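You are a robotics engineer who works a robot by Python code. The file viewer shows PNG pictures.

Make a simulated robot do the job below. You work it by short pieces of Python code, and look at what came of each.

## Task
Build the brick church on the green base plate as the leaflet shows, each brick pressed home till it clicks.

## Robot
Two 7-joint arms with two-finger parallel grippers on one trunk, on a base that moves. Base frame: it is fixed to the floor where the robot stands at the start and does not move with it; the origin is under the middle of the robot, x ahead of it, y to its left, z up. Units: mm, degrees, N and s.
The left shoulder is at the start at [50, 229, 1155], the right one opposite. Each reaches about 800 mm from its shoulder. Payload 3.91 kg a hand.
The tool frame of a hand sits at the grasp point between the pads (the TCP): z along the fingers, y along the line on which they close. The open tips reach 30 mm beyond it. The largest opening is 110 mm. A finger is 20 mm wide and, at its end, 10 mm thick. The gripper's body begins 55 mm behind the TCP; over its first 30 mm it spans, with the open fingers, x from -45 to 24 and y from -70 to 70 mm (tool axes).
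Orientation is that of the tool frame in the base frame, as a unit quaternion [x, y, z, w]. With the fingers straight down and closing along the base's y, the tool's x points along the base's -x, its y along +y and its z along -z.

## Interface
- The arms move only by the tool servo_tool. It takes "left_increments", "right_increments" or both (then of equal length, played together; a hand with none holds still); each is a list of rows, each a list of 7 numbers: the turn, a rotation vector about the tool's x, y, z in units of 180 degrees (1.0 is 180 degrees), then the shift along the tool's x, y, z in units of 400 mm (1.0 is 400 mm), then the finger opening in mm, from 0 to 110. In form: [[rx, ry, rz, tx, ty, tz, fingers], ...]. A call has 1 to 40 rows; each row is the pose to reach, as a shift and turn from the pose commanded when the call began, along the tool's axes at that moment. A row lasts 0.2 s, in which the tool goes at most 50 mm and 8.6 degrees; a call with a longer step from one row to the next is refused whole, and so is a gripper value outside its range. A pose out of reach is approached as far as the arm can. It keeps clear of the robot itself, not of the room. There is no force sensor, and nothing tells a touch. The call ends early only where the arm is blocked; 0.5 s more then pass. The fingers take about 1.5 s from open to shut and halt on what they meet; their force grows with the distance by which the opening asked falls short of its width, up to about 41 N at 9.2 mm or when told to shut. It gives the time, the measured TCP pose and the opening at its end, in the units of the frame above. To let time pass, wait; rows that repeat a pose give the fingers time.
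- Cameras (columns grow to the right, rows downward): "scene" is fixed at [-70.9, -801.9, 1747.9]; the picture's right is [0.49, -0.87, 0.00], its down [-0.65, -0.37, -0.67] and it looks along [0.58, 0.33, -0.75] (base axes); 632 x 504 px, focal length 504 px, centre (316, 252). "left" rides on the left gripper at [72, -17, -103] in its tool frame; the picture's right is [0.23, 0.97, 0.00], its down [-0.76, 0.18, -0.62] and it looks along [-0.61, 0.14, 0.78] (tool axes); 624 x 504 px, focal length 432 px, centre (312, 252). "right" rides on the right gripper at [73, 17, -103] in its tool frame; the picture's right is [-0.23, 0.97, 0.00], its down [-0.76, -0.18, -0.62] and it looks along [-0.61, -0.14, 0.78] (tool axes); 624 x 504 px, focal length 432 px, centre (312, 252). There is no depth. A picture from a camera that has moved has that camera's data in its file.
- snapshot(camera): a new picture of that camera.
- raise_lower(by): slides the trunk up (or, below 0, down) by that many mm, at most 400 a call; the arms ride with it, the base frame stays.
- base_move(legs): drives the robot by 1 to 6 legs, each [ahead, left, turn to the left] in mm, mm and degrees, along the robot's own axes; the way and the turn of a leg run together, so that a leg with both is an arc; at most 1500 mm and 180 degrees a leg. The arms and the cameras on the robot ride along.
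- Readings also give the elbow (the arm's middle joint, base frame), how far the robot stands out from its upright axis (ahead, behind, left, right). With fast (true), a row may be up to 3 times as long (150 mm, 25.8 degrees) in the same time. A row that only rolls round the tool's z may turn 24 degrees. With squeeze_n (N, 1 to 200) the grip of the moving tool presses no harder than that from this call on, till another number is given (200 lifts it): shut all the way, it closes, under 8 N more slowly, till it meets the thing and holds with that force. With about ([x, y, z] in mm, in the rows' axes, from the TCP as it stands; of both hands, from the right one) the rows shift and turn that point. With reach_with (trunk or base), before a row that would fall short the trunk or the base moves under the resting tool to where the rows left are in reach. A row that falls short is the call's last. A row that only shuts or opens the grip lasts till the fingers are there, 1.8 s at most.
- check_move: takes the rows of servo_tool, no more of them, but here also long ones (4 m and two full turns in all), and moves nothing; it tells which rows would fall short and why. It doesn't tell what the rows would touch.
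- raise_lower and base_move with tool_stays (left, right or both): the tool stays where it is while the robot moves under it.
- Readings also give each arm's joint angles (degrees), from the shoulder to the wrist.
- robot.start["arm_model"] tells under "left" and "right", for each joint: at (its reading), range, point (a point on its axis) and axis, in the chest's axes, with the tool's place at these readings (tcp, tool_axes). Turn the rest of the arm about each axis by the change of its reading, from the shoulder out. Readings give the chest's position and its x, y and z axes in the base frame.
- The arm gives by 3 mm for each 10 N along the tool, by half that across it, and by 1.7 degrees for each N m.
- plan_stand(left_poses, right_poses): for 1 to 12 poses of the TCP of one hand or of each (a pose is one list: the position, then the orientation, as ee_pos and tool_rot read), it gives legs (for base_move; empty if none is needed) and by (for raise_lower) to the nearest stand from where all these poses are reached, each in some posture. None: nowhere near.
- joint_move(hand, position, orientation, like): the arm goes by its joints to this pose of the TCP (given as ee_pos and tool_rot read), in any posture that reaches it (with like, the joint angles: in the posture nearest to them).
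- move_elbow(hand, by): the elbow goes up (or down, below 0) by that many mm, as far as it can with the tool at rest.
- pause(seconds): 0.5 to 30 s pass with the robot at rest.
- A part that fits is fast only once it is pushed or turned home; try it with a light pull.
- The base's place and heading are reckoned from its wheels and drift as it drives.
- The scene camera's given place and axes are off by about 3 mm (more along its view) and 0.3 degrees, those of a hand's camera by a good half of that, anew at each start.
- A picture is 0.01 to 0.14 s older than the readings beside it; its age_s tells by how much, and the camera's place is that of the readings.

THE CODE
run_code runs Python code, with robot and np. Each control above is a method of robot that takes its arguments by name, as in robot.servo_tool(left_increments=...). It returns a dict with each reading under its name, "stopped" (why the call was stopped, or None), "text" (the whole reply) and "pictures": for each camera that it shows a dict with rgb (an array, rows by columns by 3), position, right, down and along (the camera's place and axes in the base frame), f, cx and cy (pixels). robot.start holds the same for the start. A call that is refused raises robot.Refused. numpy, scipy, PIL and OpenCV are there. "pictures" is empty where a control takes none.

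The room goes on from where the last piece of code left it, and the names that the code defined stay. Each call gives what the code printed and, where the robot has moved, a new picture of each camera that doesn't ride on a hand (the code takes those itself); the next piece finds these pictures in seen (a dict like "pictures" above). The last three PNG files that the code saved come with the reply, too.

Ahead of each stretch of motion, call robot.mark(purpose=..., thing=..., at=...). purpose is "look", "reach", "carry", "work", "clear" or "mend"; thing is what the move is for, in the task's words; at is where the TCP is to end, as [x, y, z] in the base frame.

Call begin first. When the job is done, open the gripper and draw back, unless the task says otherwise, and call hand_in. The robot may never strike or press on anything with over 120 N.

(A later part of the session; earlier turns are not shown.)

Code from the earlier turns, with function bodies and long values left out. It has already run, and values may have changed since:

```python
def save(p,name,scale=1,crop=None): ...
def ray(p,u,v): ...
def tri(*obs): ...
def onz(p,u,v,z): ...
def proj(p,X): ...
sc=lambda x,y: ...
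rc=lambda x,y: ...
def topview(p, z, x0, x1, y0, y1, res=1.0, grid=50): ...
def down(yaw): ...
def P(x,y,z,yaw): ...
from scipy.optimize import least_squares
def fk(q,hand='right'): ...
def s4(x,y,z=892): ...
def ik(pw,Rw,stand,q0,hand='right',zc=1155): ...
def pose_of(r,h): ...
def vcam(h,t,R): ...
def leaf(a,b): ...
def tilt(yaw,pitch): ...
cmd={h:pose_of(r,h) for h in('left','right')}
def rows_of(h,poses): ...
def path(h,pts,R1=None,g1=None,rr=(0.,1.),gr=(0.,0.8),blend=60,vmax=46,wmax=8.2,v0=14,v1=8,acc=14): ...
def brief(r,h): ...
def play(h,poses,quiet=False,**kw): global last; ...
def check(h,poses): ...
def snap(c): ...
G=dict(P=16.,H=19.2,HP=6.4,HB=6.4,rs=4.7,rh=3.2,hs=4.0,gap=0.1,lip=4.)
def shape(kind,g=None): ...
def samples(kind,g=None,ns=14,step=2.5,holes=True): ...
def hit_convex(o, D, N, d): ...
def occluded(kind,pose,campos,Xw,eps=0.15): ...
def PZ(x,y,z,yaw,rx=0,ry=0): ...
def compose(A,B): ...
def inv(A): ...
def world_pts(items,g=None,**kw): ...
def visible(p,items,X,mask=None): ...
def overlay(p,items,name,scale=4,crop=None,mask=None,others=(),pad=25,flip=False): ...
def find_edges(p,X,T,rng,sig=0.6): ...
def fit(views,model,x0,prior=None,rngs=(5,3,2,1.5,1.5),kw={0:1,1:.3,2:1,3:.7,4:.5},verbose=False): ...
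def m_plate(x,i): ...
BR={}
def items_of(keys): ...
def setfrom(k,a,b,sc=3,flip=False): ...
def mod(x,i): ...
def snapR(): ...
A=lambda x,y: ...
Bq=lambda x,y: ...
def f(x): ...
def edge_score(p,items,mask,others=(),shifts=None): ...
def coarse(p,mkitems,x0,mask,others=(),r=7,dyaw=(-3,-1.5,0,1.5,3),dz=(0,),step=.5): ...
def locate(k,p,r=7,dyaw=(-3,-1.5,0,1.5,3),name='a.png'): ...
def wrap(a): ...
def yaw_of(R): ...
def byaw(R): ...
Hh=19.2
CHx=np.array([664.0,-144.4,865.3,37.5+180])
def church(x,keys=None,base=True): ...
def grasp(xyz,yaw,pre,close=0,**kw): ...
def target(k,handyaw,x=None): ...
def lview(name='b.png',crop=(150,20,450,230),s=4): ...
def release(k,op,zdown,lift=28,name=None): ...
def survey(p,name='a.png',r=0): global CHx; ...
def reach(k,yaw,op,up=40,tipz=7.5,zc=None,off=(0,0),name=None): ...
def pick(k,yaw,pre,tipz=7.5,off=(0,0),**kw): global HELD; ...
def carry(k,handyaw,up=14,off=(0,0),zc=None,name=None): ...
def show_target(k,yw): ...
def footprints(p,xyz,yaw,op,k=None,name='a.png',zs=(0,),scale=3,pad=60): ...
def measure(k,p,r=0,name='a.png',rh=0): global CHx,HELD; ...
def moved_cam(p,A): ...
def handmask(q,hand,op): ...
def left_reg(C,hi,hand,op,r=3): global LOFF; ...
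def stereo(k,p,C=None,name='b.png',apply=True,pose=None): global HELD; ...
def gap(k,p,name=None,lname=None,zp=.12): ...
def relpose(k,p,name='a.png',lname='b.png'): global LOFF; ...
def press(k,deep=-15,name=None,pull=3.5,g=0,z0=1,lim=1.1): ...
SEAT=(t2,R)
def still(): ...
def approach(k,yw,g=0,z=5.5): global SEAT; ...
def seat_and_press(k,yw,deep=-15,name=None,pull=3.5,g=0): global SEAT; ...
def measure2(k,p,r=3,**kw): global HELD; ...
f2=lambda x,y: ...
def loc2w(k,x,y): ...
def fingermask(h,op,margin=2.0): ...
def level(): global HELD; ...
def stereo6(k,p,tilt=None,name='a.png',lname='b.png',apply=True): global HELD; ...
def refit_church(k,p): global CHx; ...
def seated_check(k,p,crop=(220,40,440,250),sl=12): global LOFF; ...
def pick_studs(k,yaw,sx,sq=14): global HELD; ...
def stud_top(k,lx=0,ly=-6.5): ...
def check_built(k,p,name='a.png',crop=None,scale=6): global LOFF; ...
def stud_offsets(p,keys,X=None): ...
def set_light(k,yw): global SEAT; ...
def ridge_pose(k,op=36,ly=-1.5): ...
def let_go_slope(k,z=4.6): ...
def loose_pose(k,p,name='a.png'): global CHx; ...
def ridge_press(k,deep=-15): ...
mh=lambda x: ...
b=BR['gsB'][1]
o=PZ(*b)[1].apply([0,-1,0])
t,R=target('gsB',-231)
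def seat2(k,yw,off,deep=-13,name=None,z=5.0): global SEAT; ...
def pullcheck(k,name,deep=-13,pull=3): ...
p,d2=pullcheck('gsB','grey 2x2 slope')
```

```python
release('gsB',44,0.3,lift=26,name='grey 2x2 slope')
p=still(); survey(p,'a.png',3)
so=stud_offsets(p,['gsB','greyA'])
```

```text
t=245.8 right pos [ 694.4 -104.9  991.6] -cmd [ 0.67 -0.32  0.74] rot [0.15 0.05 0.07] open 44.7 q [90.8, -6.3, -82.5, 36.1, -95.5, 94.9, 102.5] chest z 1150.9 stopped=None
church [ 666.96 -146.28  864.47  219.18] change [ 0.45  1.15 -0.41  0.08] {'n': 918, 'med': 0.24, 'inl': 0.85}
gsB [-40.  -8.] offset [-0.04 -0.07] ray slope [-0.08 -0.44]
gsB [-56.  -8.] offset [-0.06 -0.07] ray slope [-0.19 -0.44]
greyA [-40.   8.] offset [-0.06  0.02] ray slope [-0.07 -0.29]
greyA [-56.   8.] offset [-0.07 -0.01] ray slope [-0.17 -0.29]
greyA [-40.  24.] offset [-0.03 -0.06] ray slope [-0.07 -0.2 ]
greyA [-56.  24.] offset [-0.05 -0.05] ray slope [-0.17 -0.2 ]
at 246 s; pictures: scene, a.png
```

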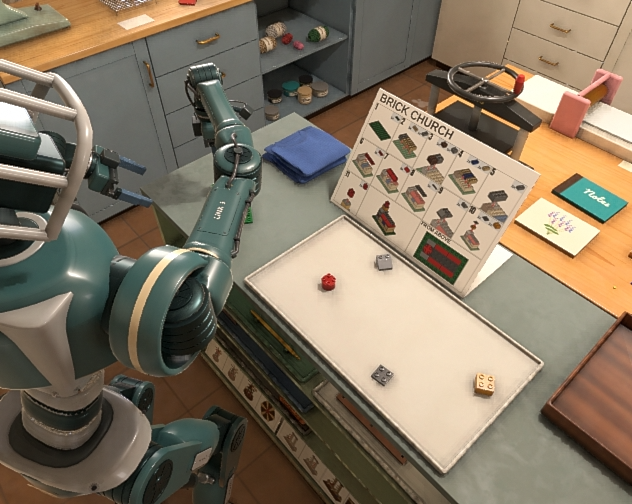

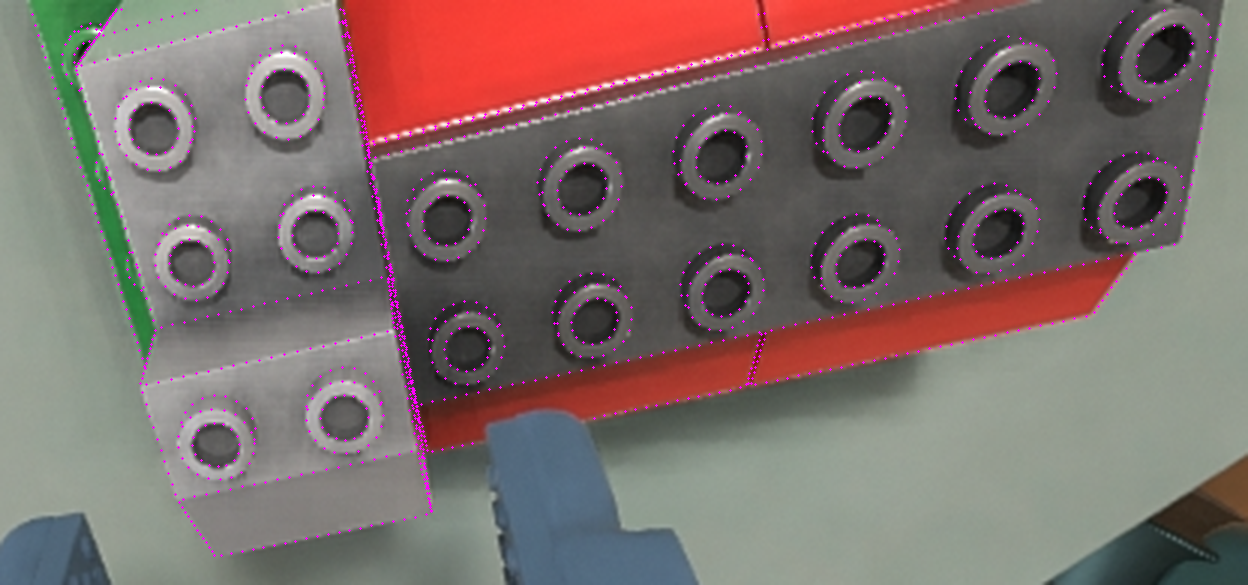

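```python
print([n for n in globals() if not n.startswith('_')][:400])
s=seen['scene']
def ray_(p,u,v):
    d=np.array(p['along'])+(u-p['cx'])/p['f']*np.array(p['right'])+(v-p['cy'])/p['f']*np.array(p['down']);return np.array(p['position']),d
def onz(p,u,v,z):
    o,d=ray_(p,u,v);return o+d*(z-o[2])/d[2]
A=onz(s,330,203,863);B=onz(s,466,293,863);e=(B-A)/np.linalg.norm(B-A)
o,d=ray_(s,381,88);TA=o+d*((A-o)@e)/(d@e)
o,d=ray_(s,541,172);TB=o+d*((B-o)@e)/(d@e)
print(A,B,TA,TB)
n=np.cross(e,TA-A);n/=np.linalg.norm(n);print(n)
b=BR['gsA'][1]
for yw in(-141.5,38.5):
    T=np.array([b[0],b[1],b[2]+43]);c=T+down(yw).apply([73,17,-103]);print(yw,c,(c-A)@n,(T-A)@n)
```

```text
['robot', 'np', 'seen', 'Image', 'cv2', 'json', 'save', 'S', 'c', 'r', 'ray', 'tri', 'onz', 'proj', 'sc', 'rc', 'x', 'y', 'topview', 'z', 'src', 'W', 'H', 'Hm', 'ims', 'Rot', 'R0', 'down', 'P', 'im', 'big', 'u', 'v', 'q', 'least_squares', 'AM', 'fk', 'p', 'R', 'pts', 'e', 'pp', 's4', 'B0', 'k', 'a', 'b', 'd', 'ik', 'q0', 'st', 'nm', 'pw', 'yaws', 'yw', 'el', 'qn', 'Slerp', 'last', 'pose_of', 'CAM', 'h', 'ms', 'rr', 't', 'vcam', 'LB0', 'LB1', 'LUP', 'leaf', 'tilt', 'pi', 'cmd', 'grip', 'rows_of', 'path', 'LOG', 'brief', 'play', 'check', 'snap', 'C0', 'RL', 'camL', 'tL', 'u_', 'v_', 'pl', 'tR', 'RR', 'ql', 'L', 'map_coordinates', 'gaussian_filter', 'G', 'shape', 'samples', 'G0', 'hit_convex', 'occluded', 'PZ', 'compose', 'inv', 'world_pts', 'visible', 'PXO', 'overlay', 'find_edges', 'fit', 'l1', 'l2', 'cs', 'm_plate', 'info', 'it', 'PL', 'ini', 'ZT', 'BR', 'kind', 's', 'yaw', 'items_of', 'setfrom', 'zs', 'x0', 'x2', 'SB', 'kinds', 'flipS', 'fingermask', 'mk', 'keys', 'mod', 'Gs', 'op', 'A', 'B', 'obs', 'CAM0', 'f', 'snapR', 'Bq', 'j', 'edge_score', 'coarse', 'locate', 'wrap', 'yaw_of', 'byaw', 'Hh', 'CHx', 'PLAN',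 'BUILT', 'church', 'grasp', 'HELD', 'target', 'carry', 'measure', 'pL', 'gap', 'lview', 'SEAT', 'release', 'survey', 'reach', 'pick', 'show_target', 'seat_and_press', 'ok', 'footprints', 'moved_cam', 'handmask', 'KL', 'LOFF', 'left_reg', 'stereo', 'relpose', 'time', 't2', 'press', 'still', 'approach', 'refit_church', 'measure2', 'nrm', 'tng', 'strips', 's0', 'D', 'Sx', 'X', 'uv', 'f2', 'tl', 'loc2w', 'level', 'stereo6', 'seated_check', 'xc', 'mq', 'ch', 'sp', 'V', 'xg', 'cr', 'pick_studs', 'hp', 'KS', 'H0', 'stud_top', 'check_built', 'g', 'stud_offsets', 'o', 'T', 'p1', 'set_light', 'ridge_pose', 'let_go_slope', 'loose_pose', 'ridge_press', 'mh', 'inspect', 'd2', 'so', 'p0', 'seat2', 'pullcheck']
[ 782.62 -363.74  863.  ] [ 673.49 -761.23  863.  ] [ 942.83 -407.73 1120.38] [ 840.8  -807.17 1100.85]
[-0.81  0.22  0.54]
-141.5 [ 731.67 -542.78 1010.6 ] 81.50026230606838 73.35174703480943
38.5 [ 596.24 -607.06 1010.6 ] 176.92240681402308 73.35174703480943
at 246 s; pictures: none, as the robot has not moved
```

```python
b=BR['gsA'][1]
r=reach('gsA',b[3]-270,44,up=32,tipz=13,zc=cmd['right'][0][2]+14,name='grey 2x2 slope')
p=still(); b=locate('gsA',p,dyaw=(-6,-4,-2,0,2,4,6))
o=PZ(*b)[1].apply([0,-1,0])
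HELD=compose(inv((np.array([b[0]+o[0],b[1]+o[1],b[2]+43]),down(b[3]-270))),PZ(*b))
t,R=target('gsA',-51);print(t,yaw_of(R))
p0=cmd['right'][0]
pl=path('right',[np.r_[p0[:2],t[2]+50],np.r_[t[:2],t[2]+50],t+[0,0,26]],R,rr=(.08,.88),blend=30,v0=10,v1=6)
print(check('right',pl))
```

```text
t=249.1 right pos [ 665.9 -575.3  940.5] -cmd [ 1.94 -0.38  0.9 ] rot [0.11 0.04 0.01] open 44.7 q [80.0, 66.8, -79.8, 82.2, -93.9, 90.4, -13.9] chest z 1151.0 stopped=None
gsA [ 661.25 -573.92  864.56  127.63] moved [-2.71  1.   -0.04 -0.89] {'n': 121, 'med': 0.21, 'inl': 0.94}
[ 713.65 -127.58  965.07] -50.81552348249275
every row is in reach
at 249 s; pictures: scene, a.png
```

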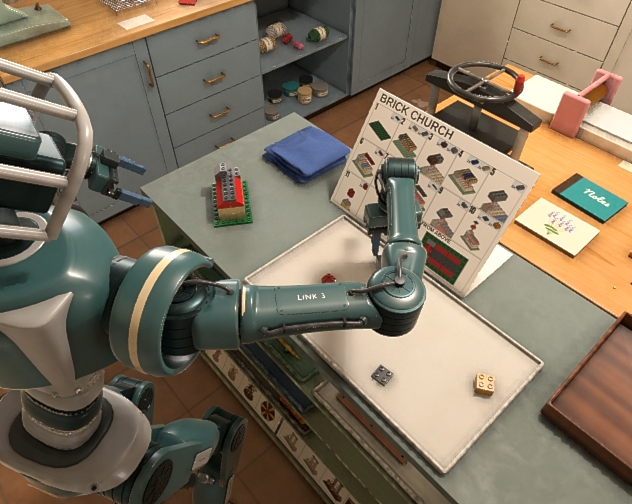

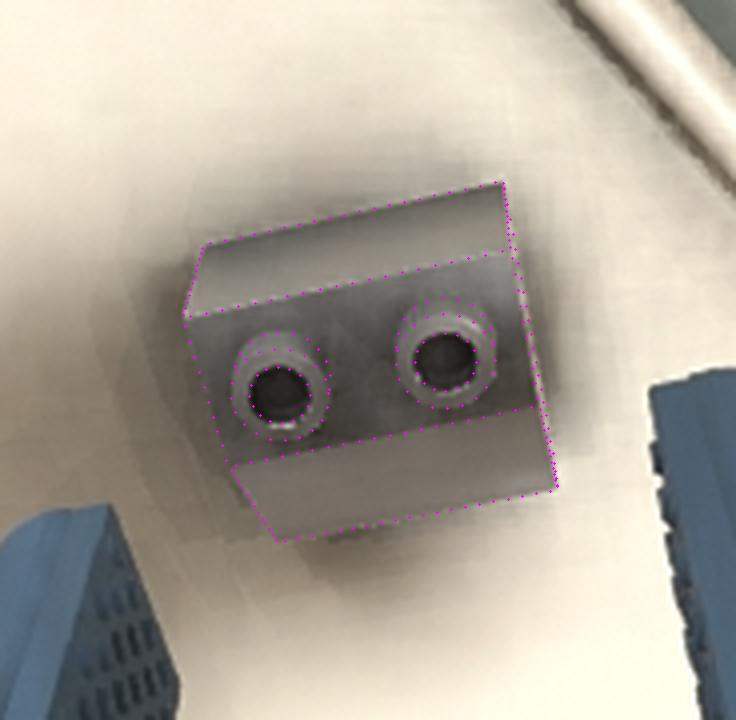

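```python
pick('gsA', b[3]-270, 39, tipz=13, off=(o[0],o[1]))
r=carry('gsA',-51,up=15,off=(-1,4.5),zc=t[2]+52,name='grey 2x2 slope')
p=still(); print(p['op']); measure2('gsA',p,r=4,rh=1.5)
lview('l.png',(260,100,410,240),7)
```

```text
t=250.6 right pos [ 663.3 -572.8  908.2] -cmd [1.26 0.51 0.64] rot [ 0.11  0.04 -0.18] open 30.3 q [78.1, 66.7, -83.3, 82.2, -94.0, 85.2, -12.5] chest z 1151.8 stopped=None
t=254.3 right pos [ 717.7 -131.3  980. ] -cmd [ 0.44 -0.87 -0.07] rot [ 0.36 -0.04  0.14] open 30.3 q [90.5, -5.3, -84.1, 31.1, -94.6, 93.2, -83.2] chest z 1148.5 stopped=None
30.3
held change [ 0.1   1.17 -1.12  0.17 -1.04 -1.33] free tilt [-1.04 -1.33] {'n': 48, 'med': 0.49, 'inl': 0.58}
church [ 666.25 -146.35  865.26  219.26] change [-0.71 -0.07  0.79  0.07] tilt [ 0.21 -0.37] {'n': 1055, 'med': 0.27, 'inl': 0.82}
stereo change [ 0.2   0.73 -1.44 -0.71] {'n': 77, 'med': 0.5, 'inl': 0.6} left alone dz [-1.5] left reg {'n': 587, 'med': 0.38, 'inl': 0.69}
at 254 s; pictures: scene, a.png, b.png, l.png
```

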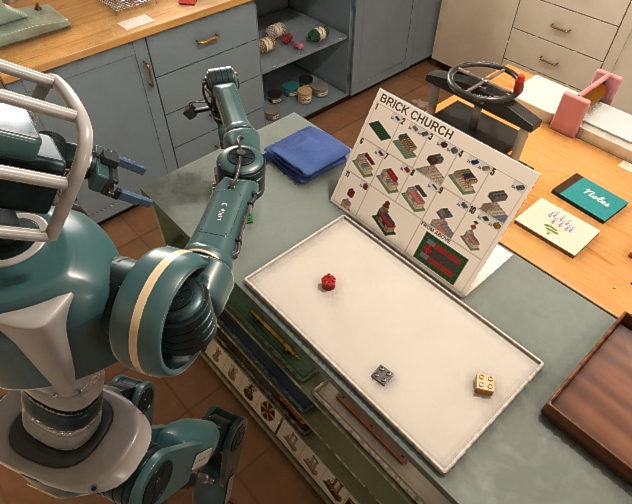

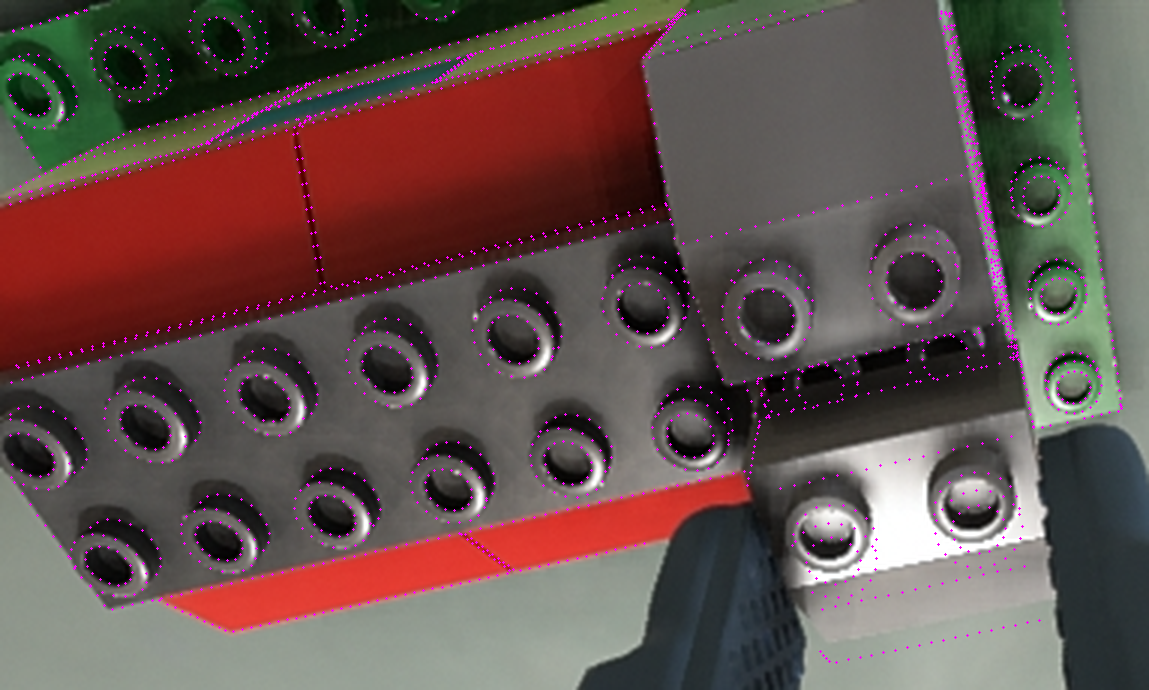

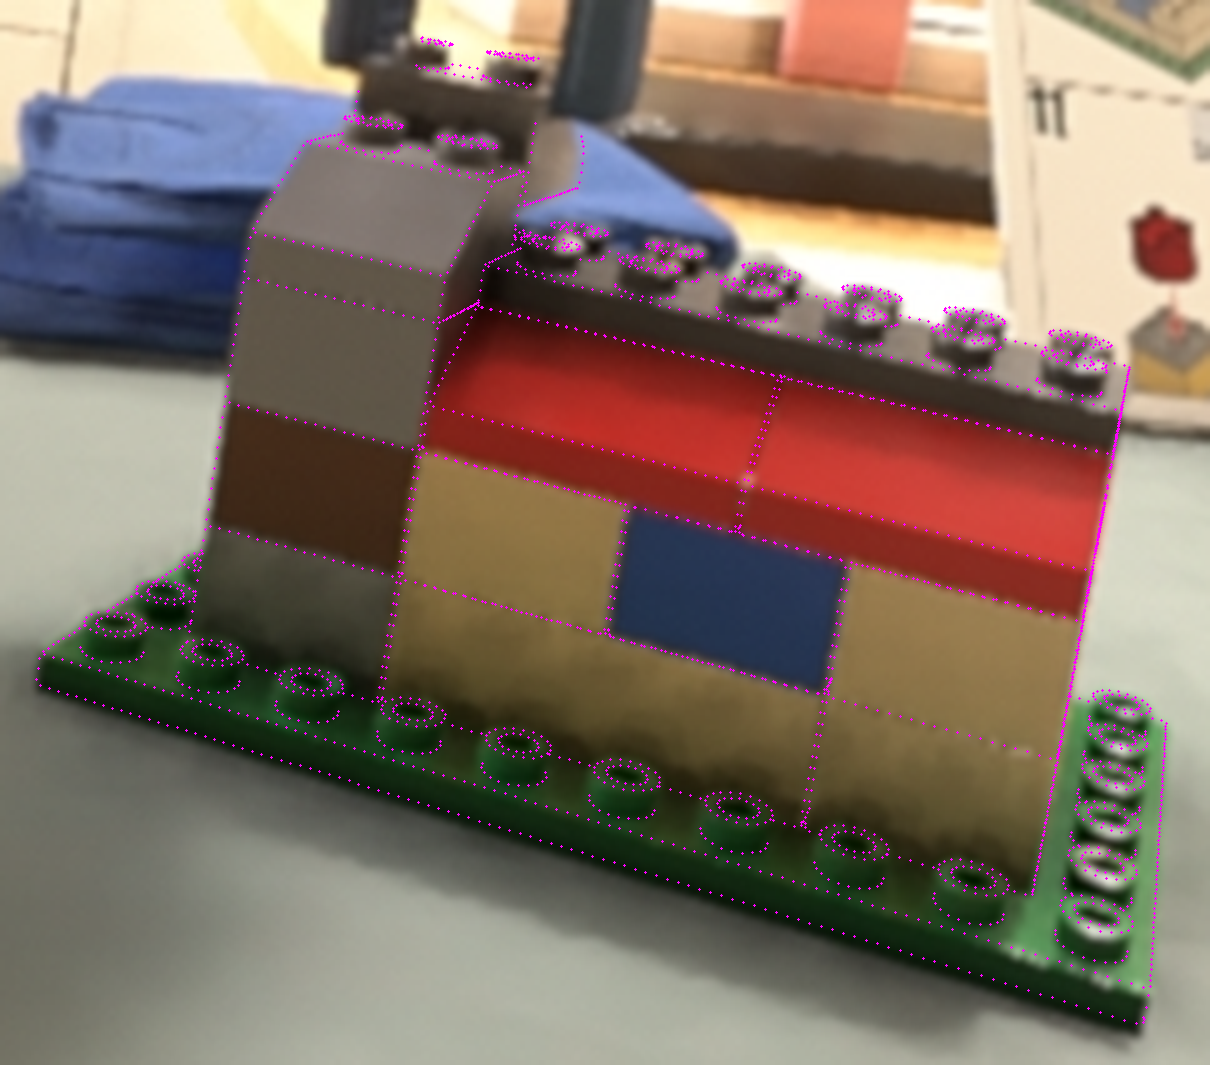

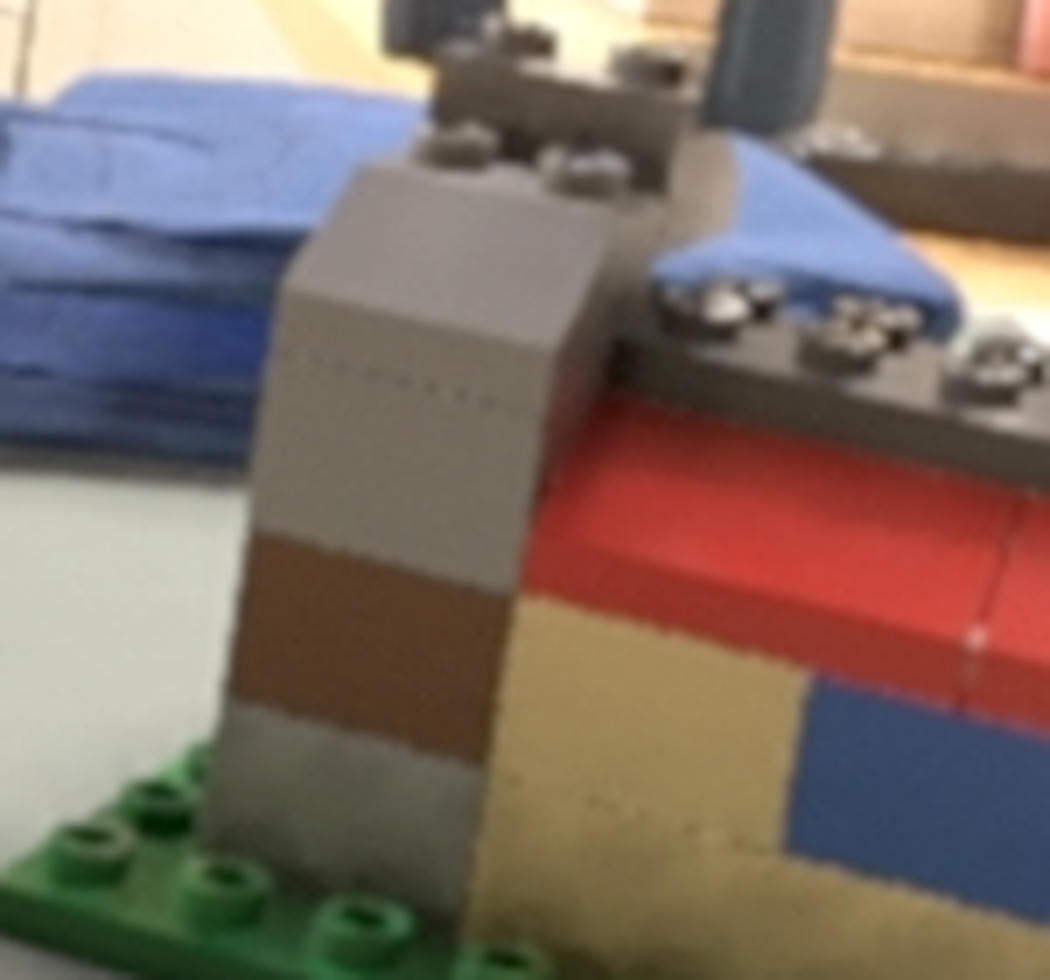

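```python
HELD=compose(inv((np.array([b[0]+o[0],b[1]+o[1],b[2]+43]),down(b[3]-270))),PZ(*b))
HN=HELD
HELD=compose(HN,PZ(0,-2.5,0,0))
measure('gsA',p,r=0,rh=1.5)
x=stereo('gsA',p,apply=False)
print(compose(inv(HN),HELD)[0])
kind='s2';mk=fingermask('right',p['op'])
overlay(p,church(CHx)+[(kind,compose(p['cmd'],HELD))],'a.png',7,mask=mk,crop=(240,90,400,250))
```

```text
held change [ 1.   -0.71 -1.17  0.08 -0.44 -1.32] free tilt [-0.44 -1.32] {'n': 51, 'med': 0.36, 'inl': 0.59}
church [ 666.26 -146.33  865.3   219.27] change [0.01 0.02 0.04 0.01] tilt [ 0.21 -0.36] {'n': 1052, 'med': 0.27, 'inl': 0.82}
stereo change [ 0.05  0.33 -1.14  0.34] {'n': 107, 'med': 0.41, 'inl': 0.65} left alone dz [-0.9] left reg {'n': 584, 'med': 0.38, 'inl': 0.69}
[ 1.   -3.21 -1.17]
at 254 s; pictures: b.png, a.png
```

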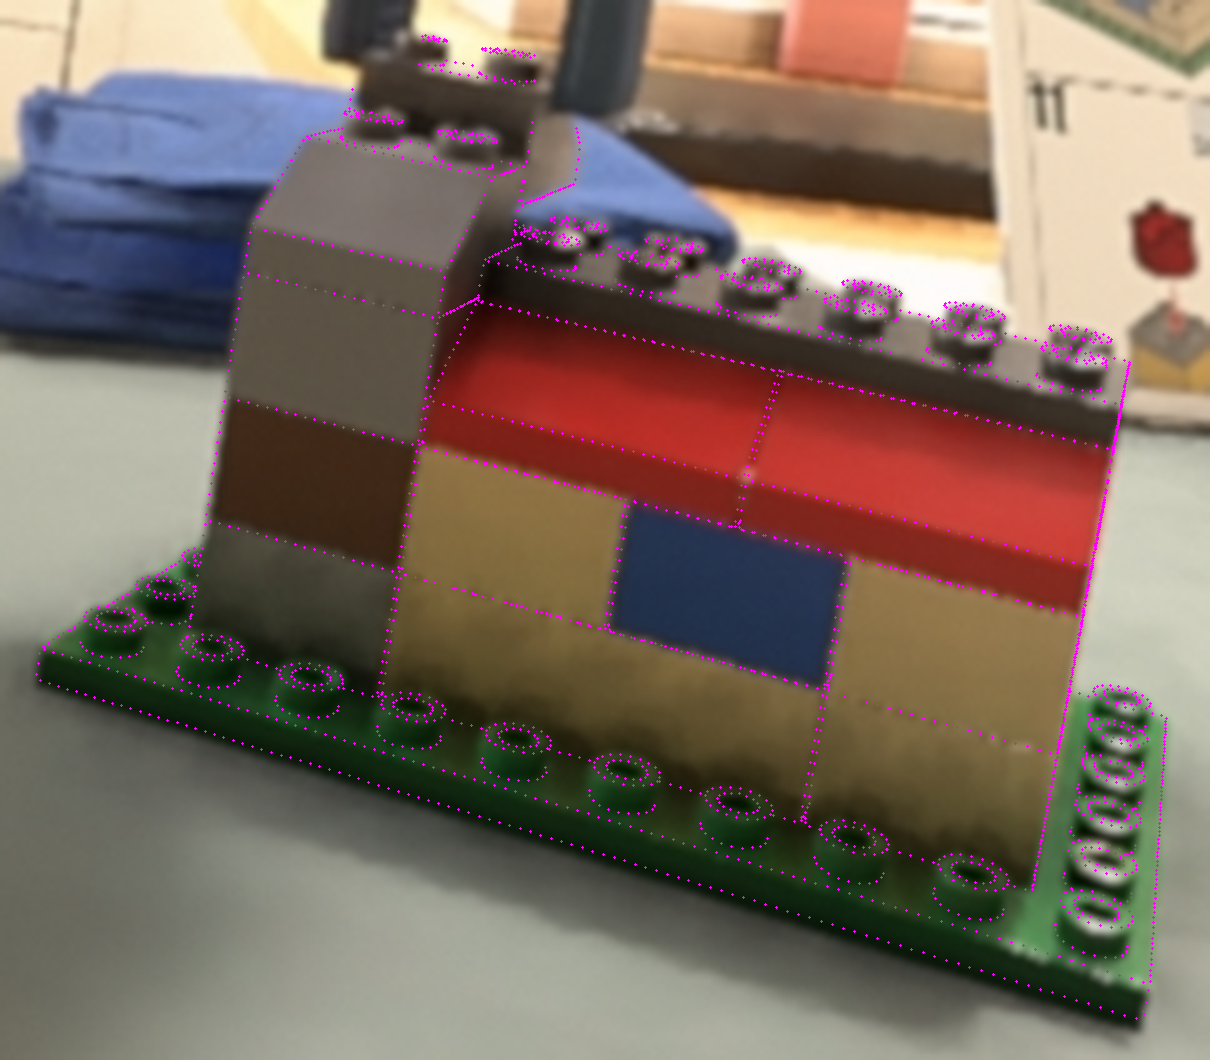

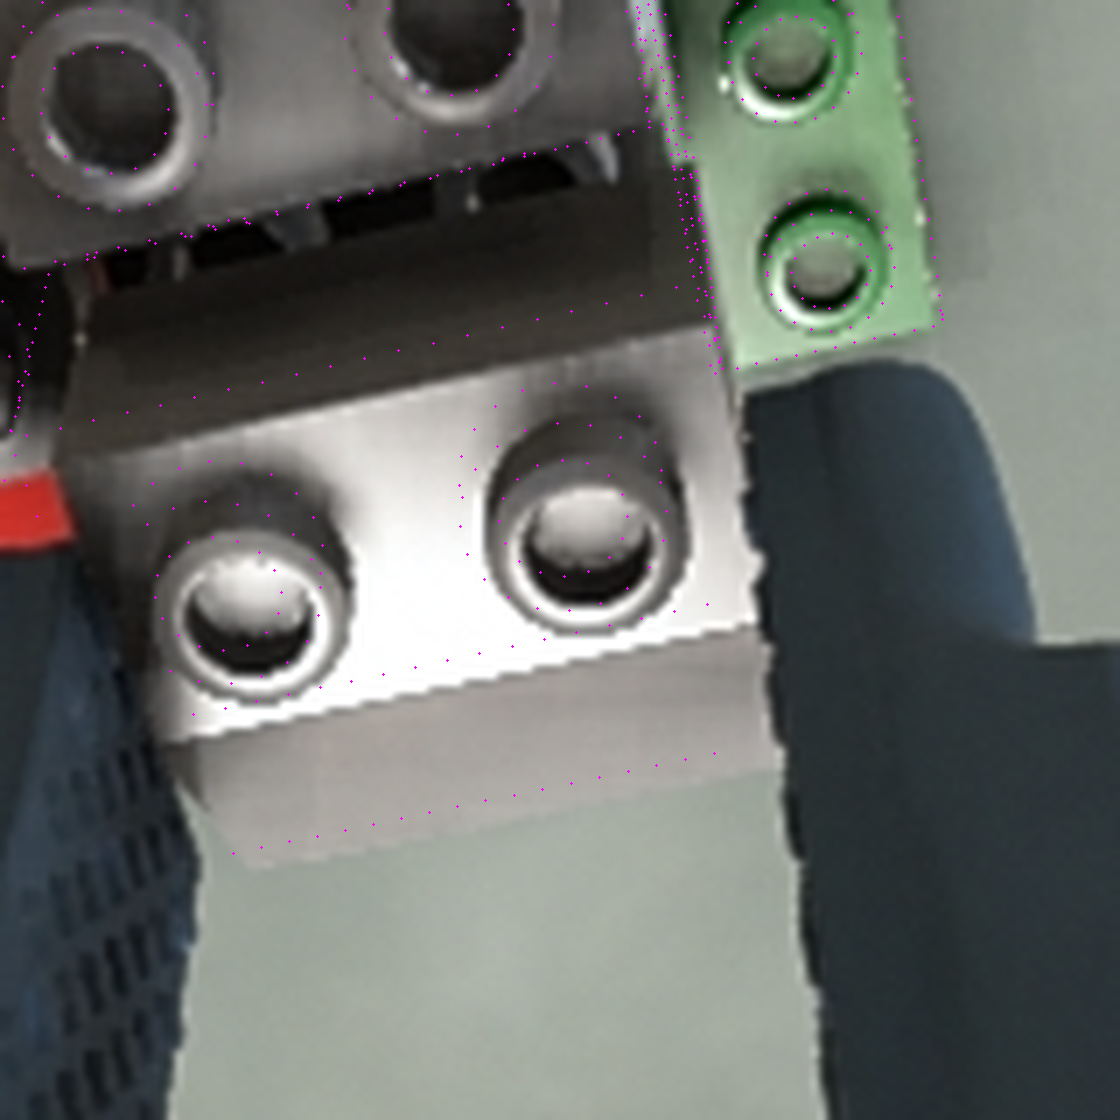

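```python
uvs=np.array([[253,617],[588,544]])/7+[240,90]
def f(x):
    T=compose(compose(p['cmd'],HN),PZ(*x));W=T[1].apply([[8,-8,Hh+4],[-8,-8,Hh+4]])+T[0]
    return np.r_[(proj(p,W)-uvs).ravel(),(x[2]+.7)*3]
x=least_squares(f,np.zeros(4));print(x.x,x.fun);x0=x.x
mh=lambda x:[('s2',compose(compose(p['cmd'],HN),PZ(*x)))]
ch=church(CHx)
x6,info=fit([(p,mk,ch)],lambda x,i:(mh(x),G),np.r_[x0,0,0],prior=[3,3,1,3,2,2],rngs=(1.5,1.2,1.2));print(x6,info)
x4,info=fit([(p,mk,ch)],lambda x,i:(mh(x),G),x0,prior=[3,3,1,3],rngs=(1.5,1.2,1.2));print(x4,info)
HELD=compose(HN,PZ(*x4))
x=stereo('gsA',p,apply=False)
overlay(p,ch+mh(x4),'a.png',7,mask=mk,crop=(240,90,400,250))
```

```text
[-0.7  -1.77 -0.73  0.86] [-0.61  0.2   0.6  -0.15 -0.09]
[-0.06 -0.83 -2.5   0.18 -0.28 -0.45] {'n': 94, 'med': 0.24, 'inl': 0.82}
[-0.26 -0.77 -2.37  0.42] {'n': 93, 'med': 0.27, 'inl': 0.8}
stereo change [ 0.16  0.4  -0.86 -0.18] {'n': 157, 'med': 0.34, 'inl': 0.74} left alone dz [-0.27] left reg {'n': 589, 'med': 0.38, 'inl': 0.69}
at 254 s; pictures: b.png, a.png
```

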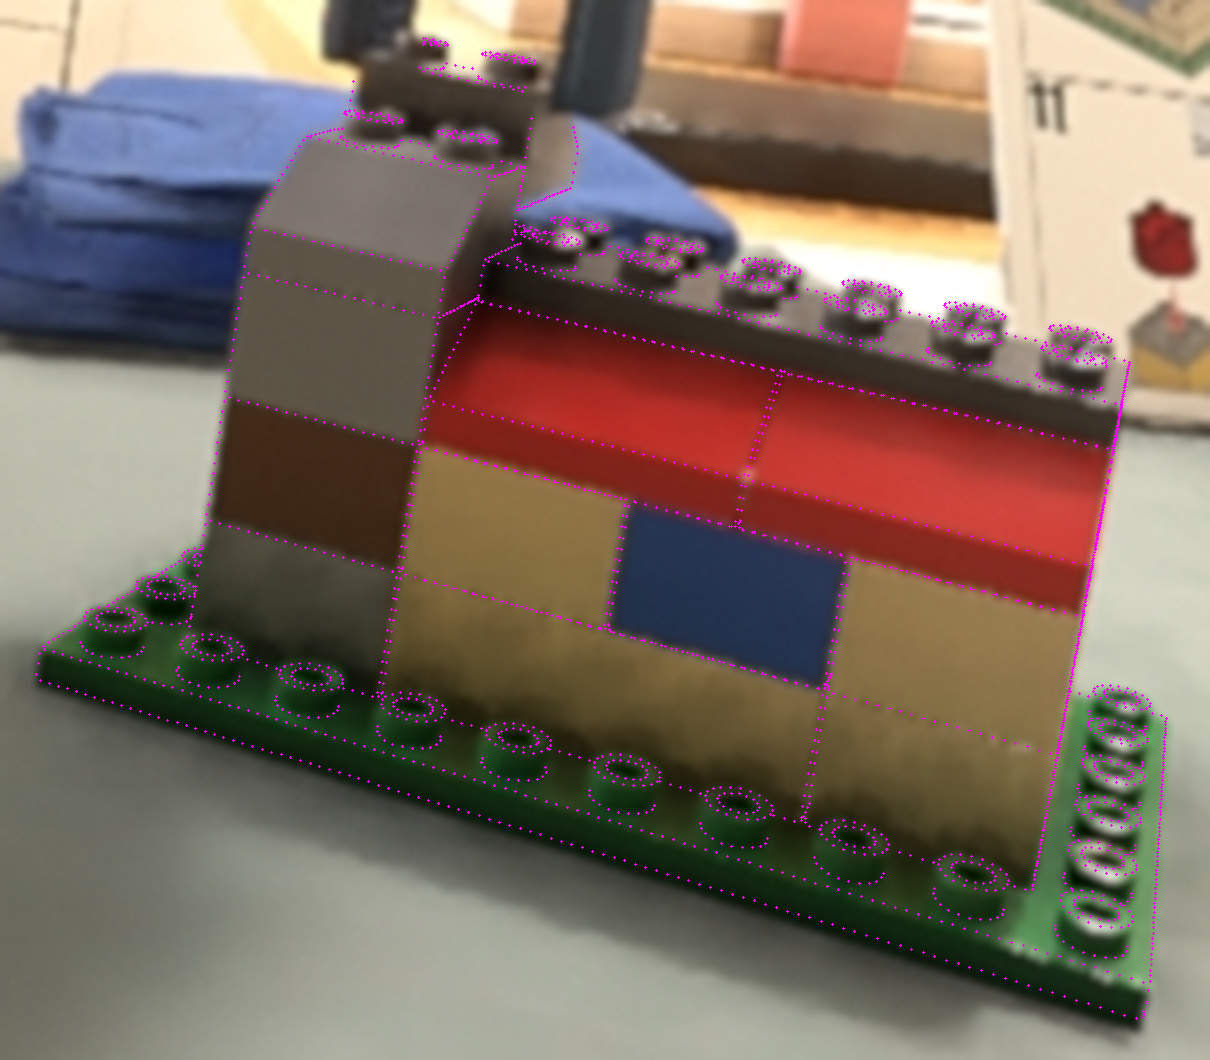

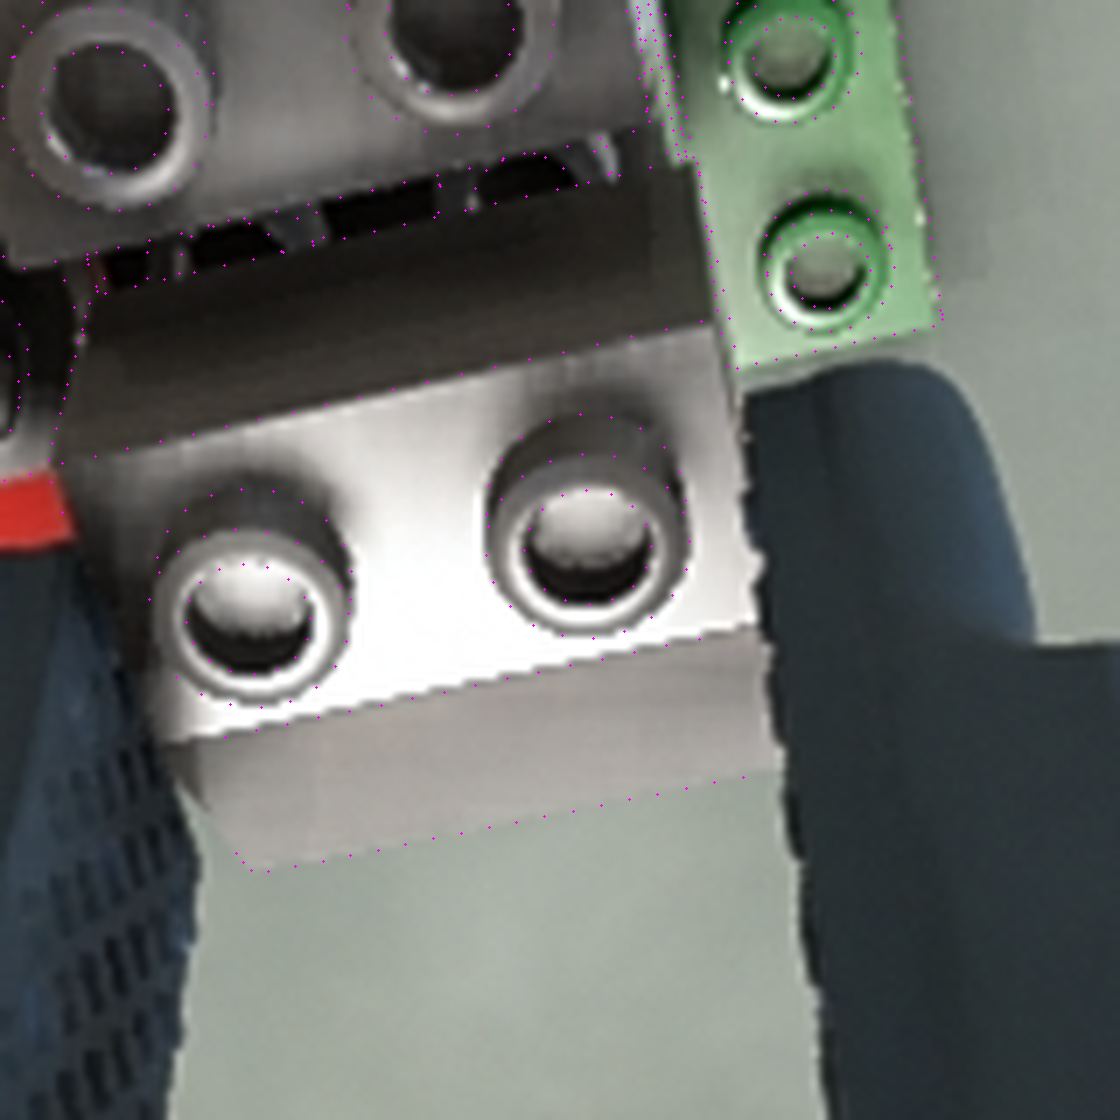

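```python
HELD=compose(HELD,PZ(*(x*.5)))
d=seat2('gsA',-51,(-0.8,0.9),-13,'grey 2x2 slope')
p=snapR()
overlay(p,[('s2',compose(p['cmd'],HELD))],'b.png',7,mask=mk,crop=(240,90,400,250))
lview('l.png',(260,100,410,240),7)
```

```text
church again [ 0.63 -0.4   0.56 -0.26] {'n': 1141, 'med': 0.26, 'inl': 0.81}
t=257.1 right pos [ 714.3 -128.4  970. ] -cmd [ 0.45  0.33 13.74] rot [ 0.47 -0.35  0.05] open 30.3 q [89.2, -4.9, -84.5, 32.7, -95.0, 91.9, -81.7] chest z 1149.2 stopped=None
gap XYZ [-0.37 -0.13  0.12] yaw 0.08 tilt [0.66 0.09] | slip [-0.06  0.05 -0.01] | church shift [ -0.55  -0.9  -12.59   0.09   0.1   -0.66] 0.87 0.81
at 257 s; pictures: scene, a.png, b.png, l.png
```

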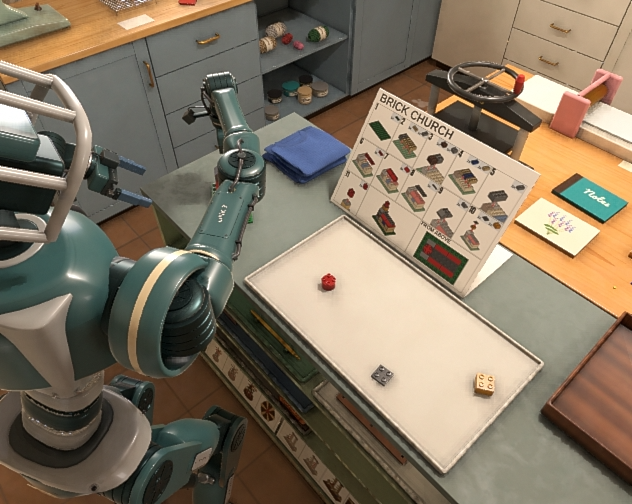

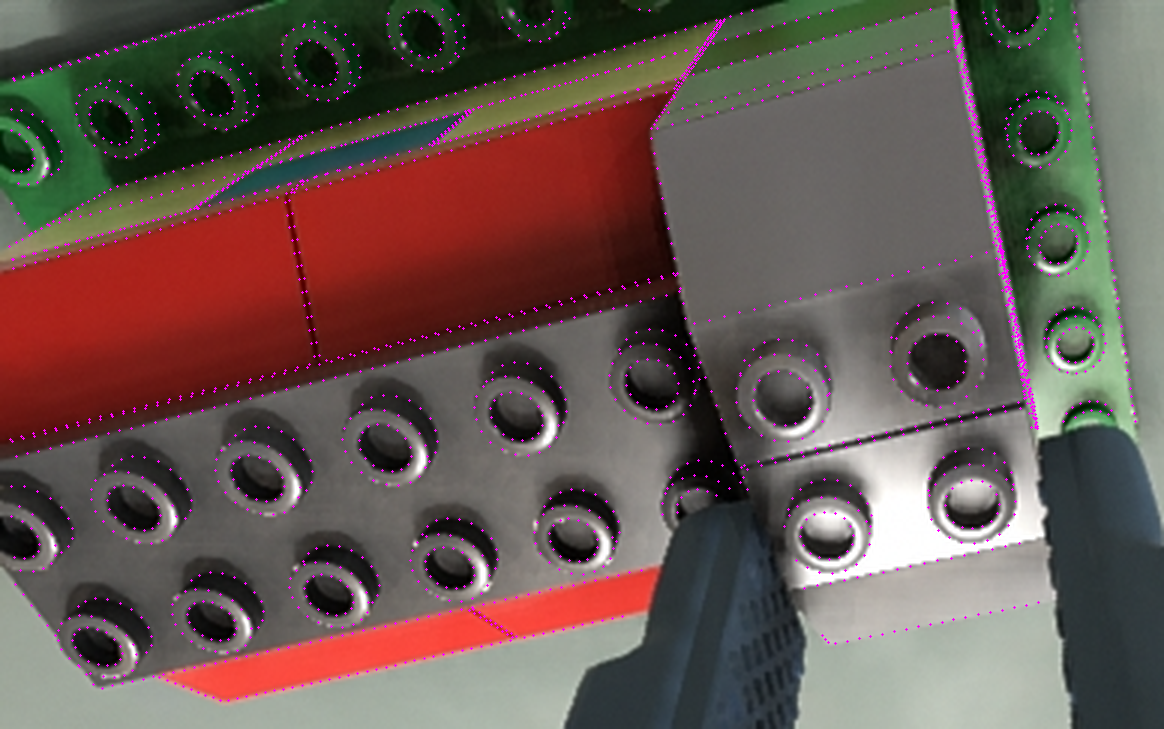

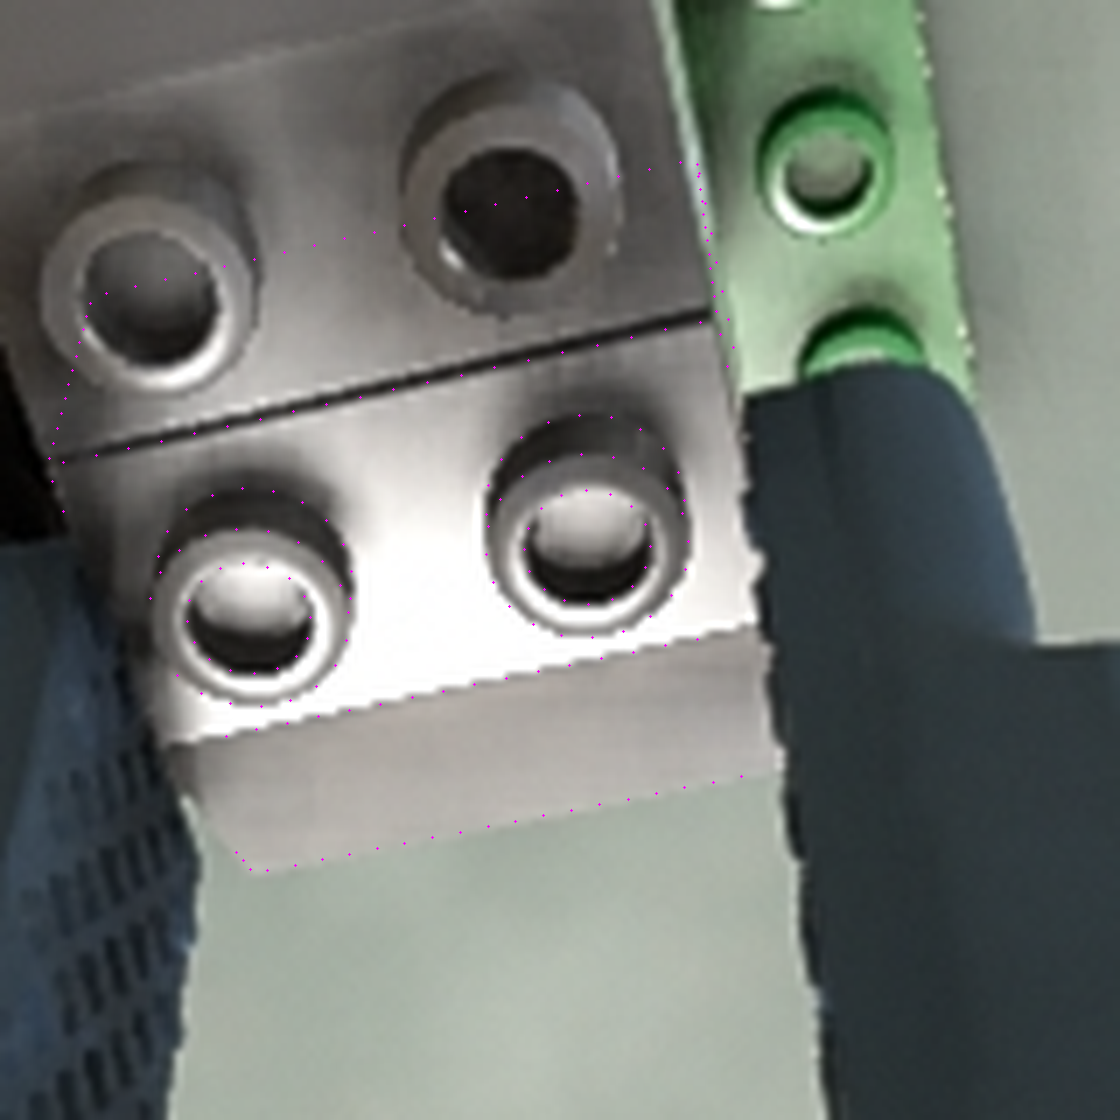

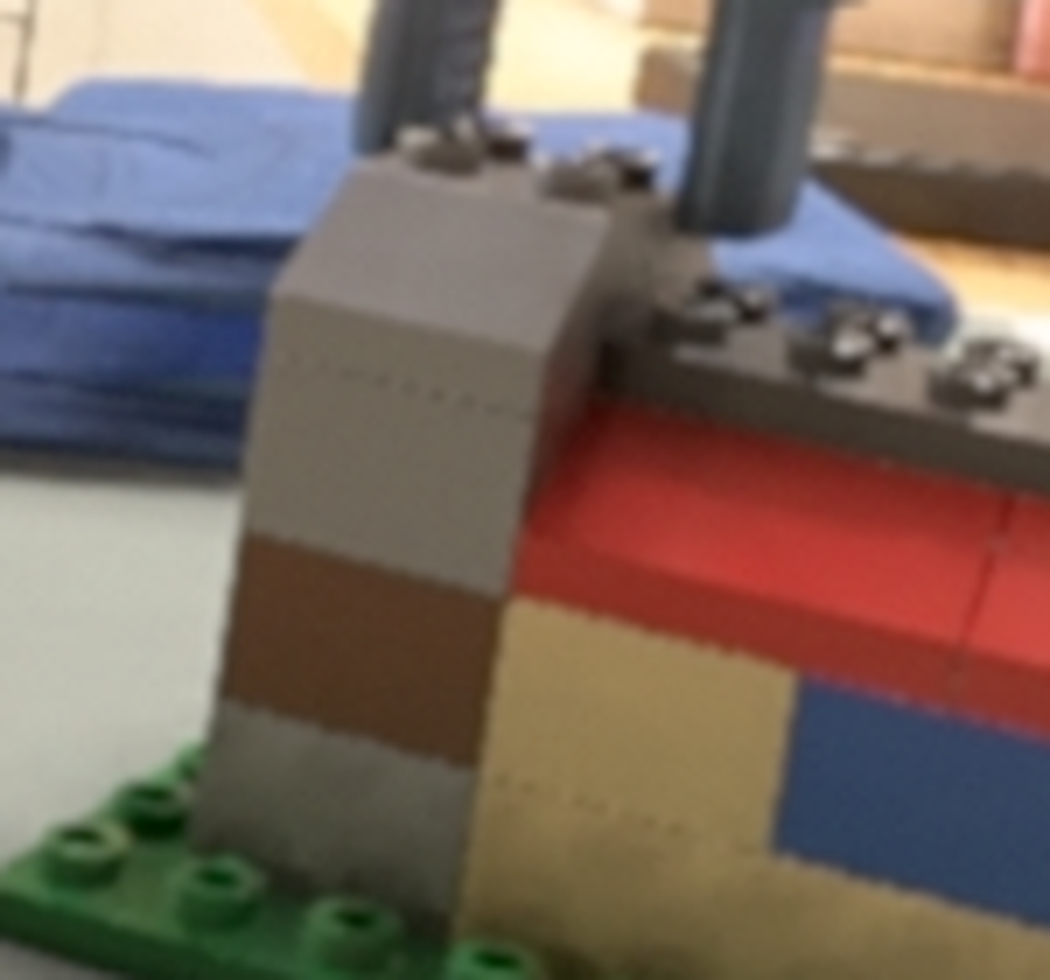

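```python
print(G)
p,d2=pullcheck('gsA','grey 2x2 slope',pull=3)
print(relpose('gsA',p,None,None))
```

```text
{'P': 16.0, 'H': 19.2, 'HP': 6.4, 'HB': 4.8, 'rs': 4.62, 'rh': 2.86, 'hs': 4.0, 'gap': 0.3, 'lip': 7.0}
t=258.1 right pos [ 713.8 -128.2  970.8] -cmd [-0.05  0.53 -1.46] rot [ 0.36 -0.05 -0.  ] open 30.3 q [89.6, -4.8, -84.4, 33.0, -94.8, 92.4, -81.4] chest z 1147.8 stopped=None
gap XYZ [-0.34 -0.15  0.13] yaw 0.23 tilt [0.32 0.15] | slip [-0.02  0.05 -0.01] | church shift [-0.33 -0.75  3.15  0.04  0.15 -0.39] 0.84 0.82
right [-0.25  0.32 -0.8 ] {'n': 83, 'med': 0.25, 'inl': 0.81}
both [-0.35 -0.02 -0.11] {'n': 114, 'med': 0.28, 'inl': 0.75}
[-0.35 -0.02 -0.11]
at 258 s; pictures: scene, a.png
```

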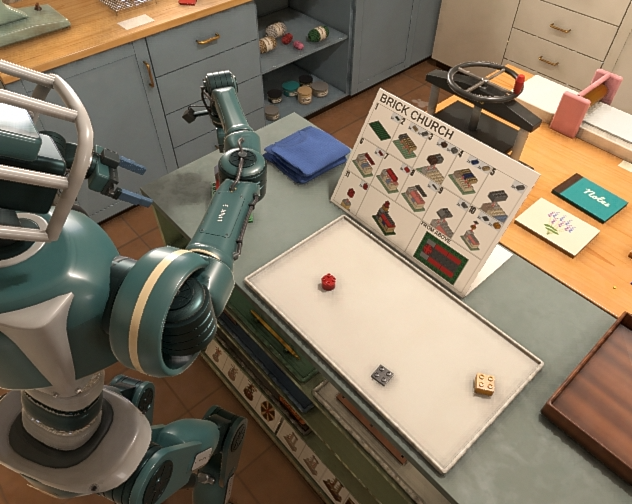

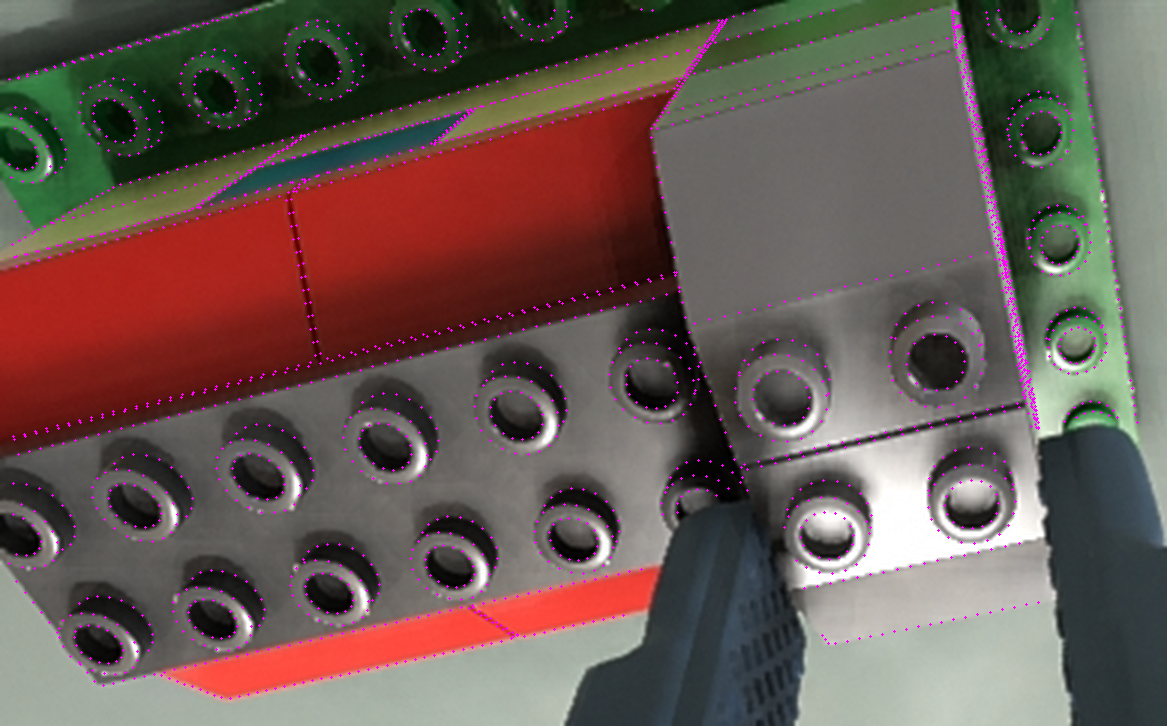

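```python
release('gsA',44,0.3,lift=26,name='grey 2x2 slope')
p=still(); survey(p,'a.png',3)
so=stud_offsets(p,['gsB','gsA'])
overlay(p,church(CHx),'b.png',7,mask=fingermask('right',p['op']),crop=(230,40,390,200))
print(BR['orange'],BR['p22'],BR['rnd'])
```

```text
t=260.0 right pos [ 714.7 -128.5  995.2] -cmd [ 0.85  0.23 -0.06] rot [ 0.15  0.31 -0.11] open 44.0 q [92.0, -5.7, -83.8, 31.0, -93.9, 94.9, -82.4] chest z 1147.9 stopped=None
church [ 667.25 -146.87  865.27  219.05] change [ 0.37 -0.14 -0.59  0.05] {'n': 1312, 'med': 0.35, 'inl': 0.77}
gsB [-40.  -8.] offset [-0.16 -0.11] ray slope [0.18 0.32]
gsB [-56.  -8.] offset [-0.2  -0.21] ray slope [0.07 0.32]
gsA [-56.   8.] offset [-0.18 -0.12] ray slope [0.07 0.43]
gsA [-40.   8.] offset [-0.16 -0.1 ] ray slope [0.18 0.43]
['b22', array([ 475.87, -862.29,  864.6 ,  -74.98])] ['p22', array([ 404.17, -686.35,  864.6 , -100.68])] ['rnd', array([ 549.63, -490.58,  864.6 ,   72.33])]
at 260 s; pictures: scene, a.png, b.png
```

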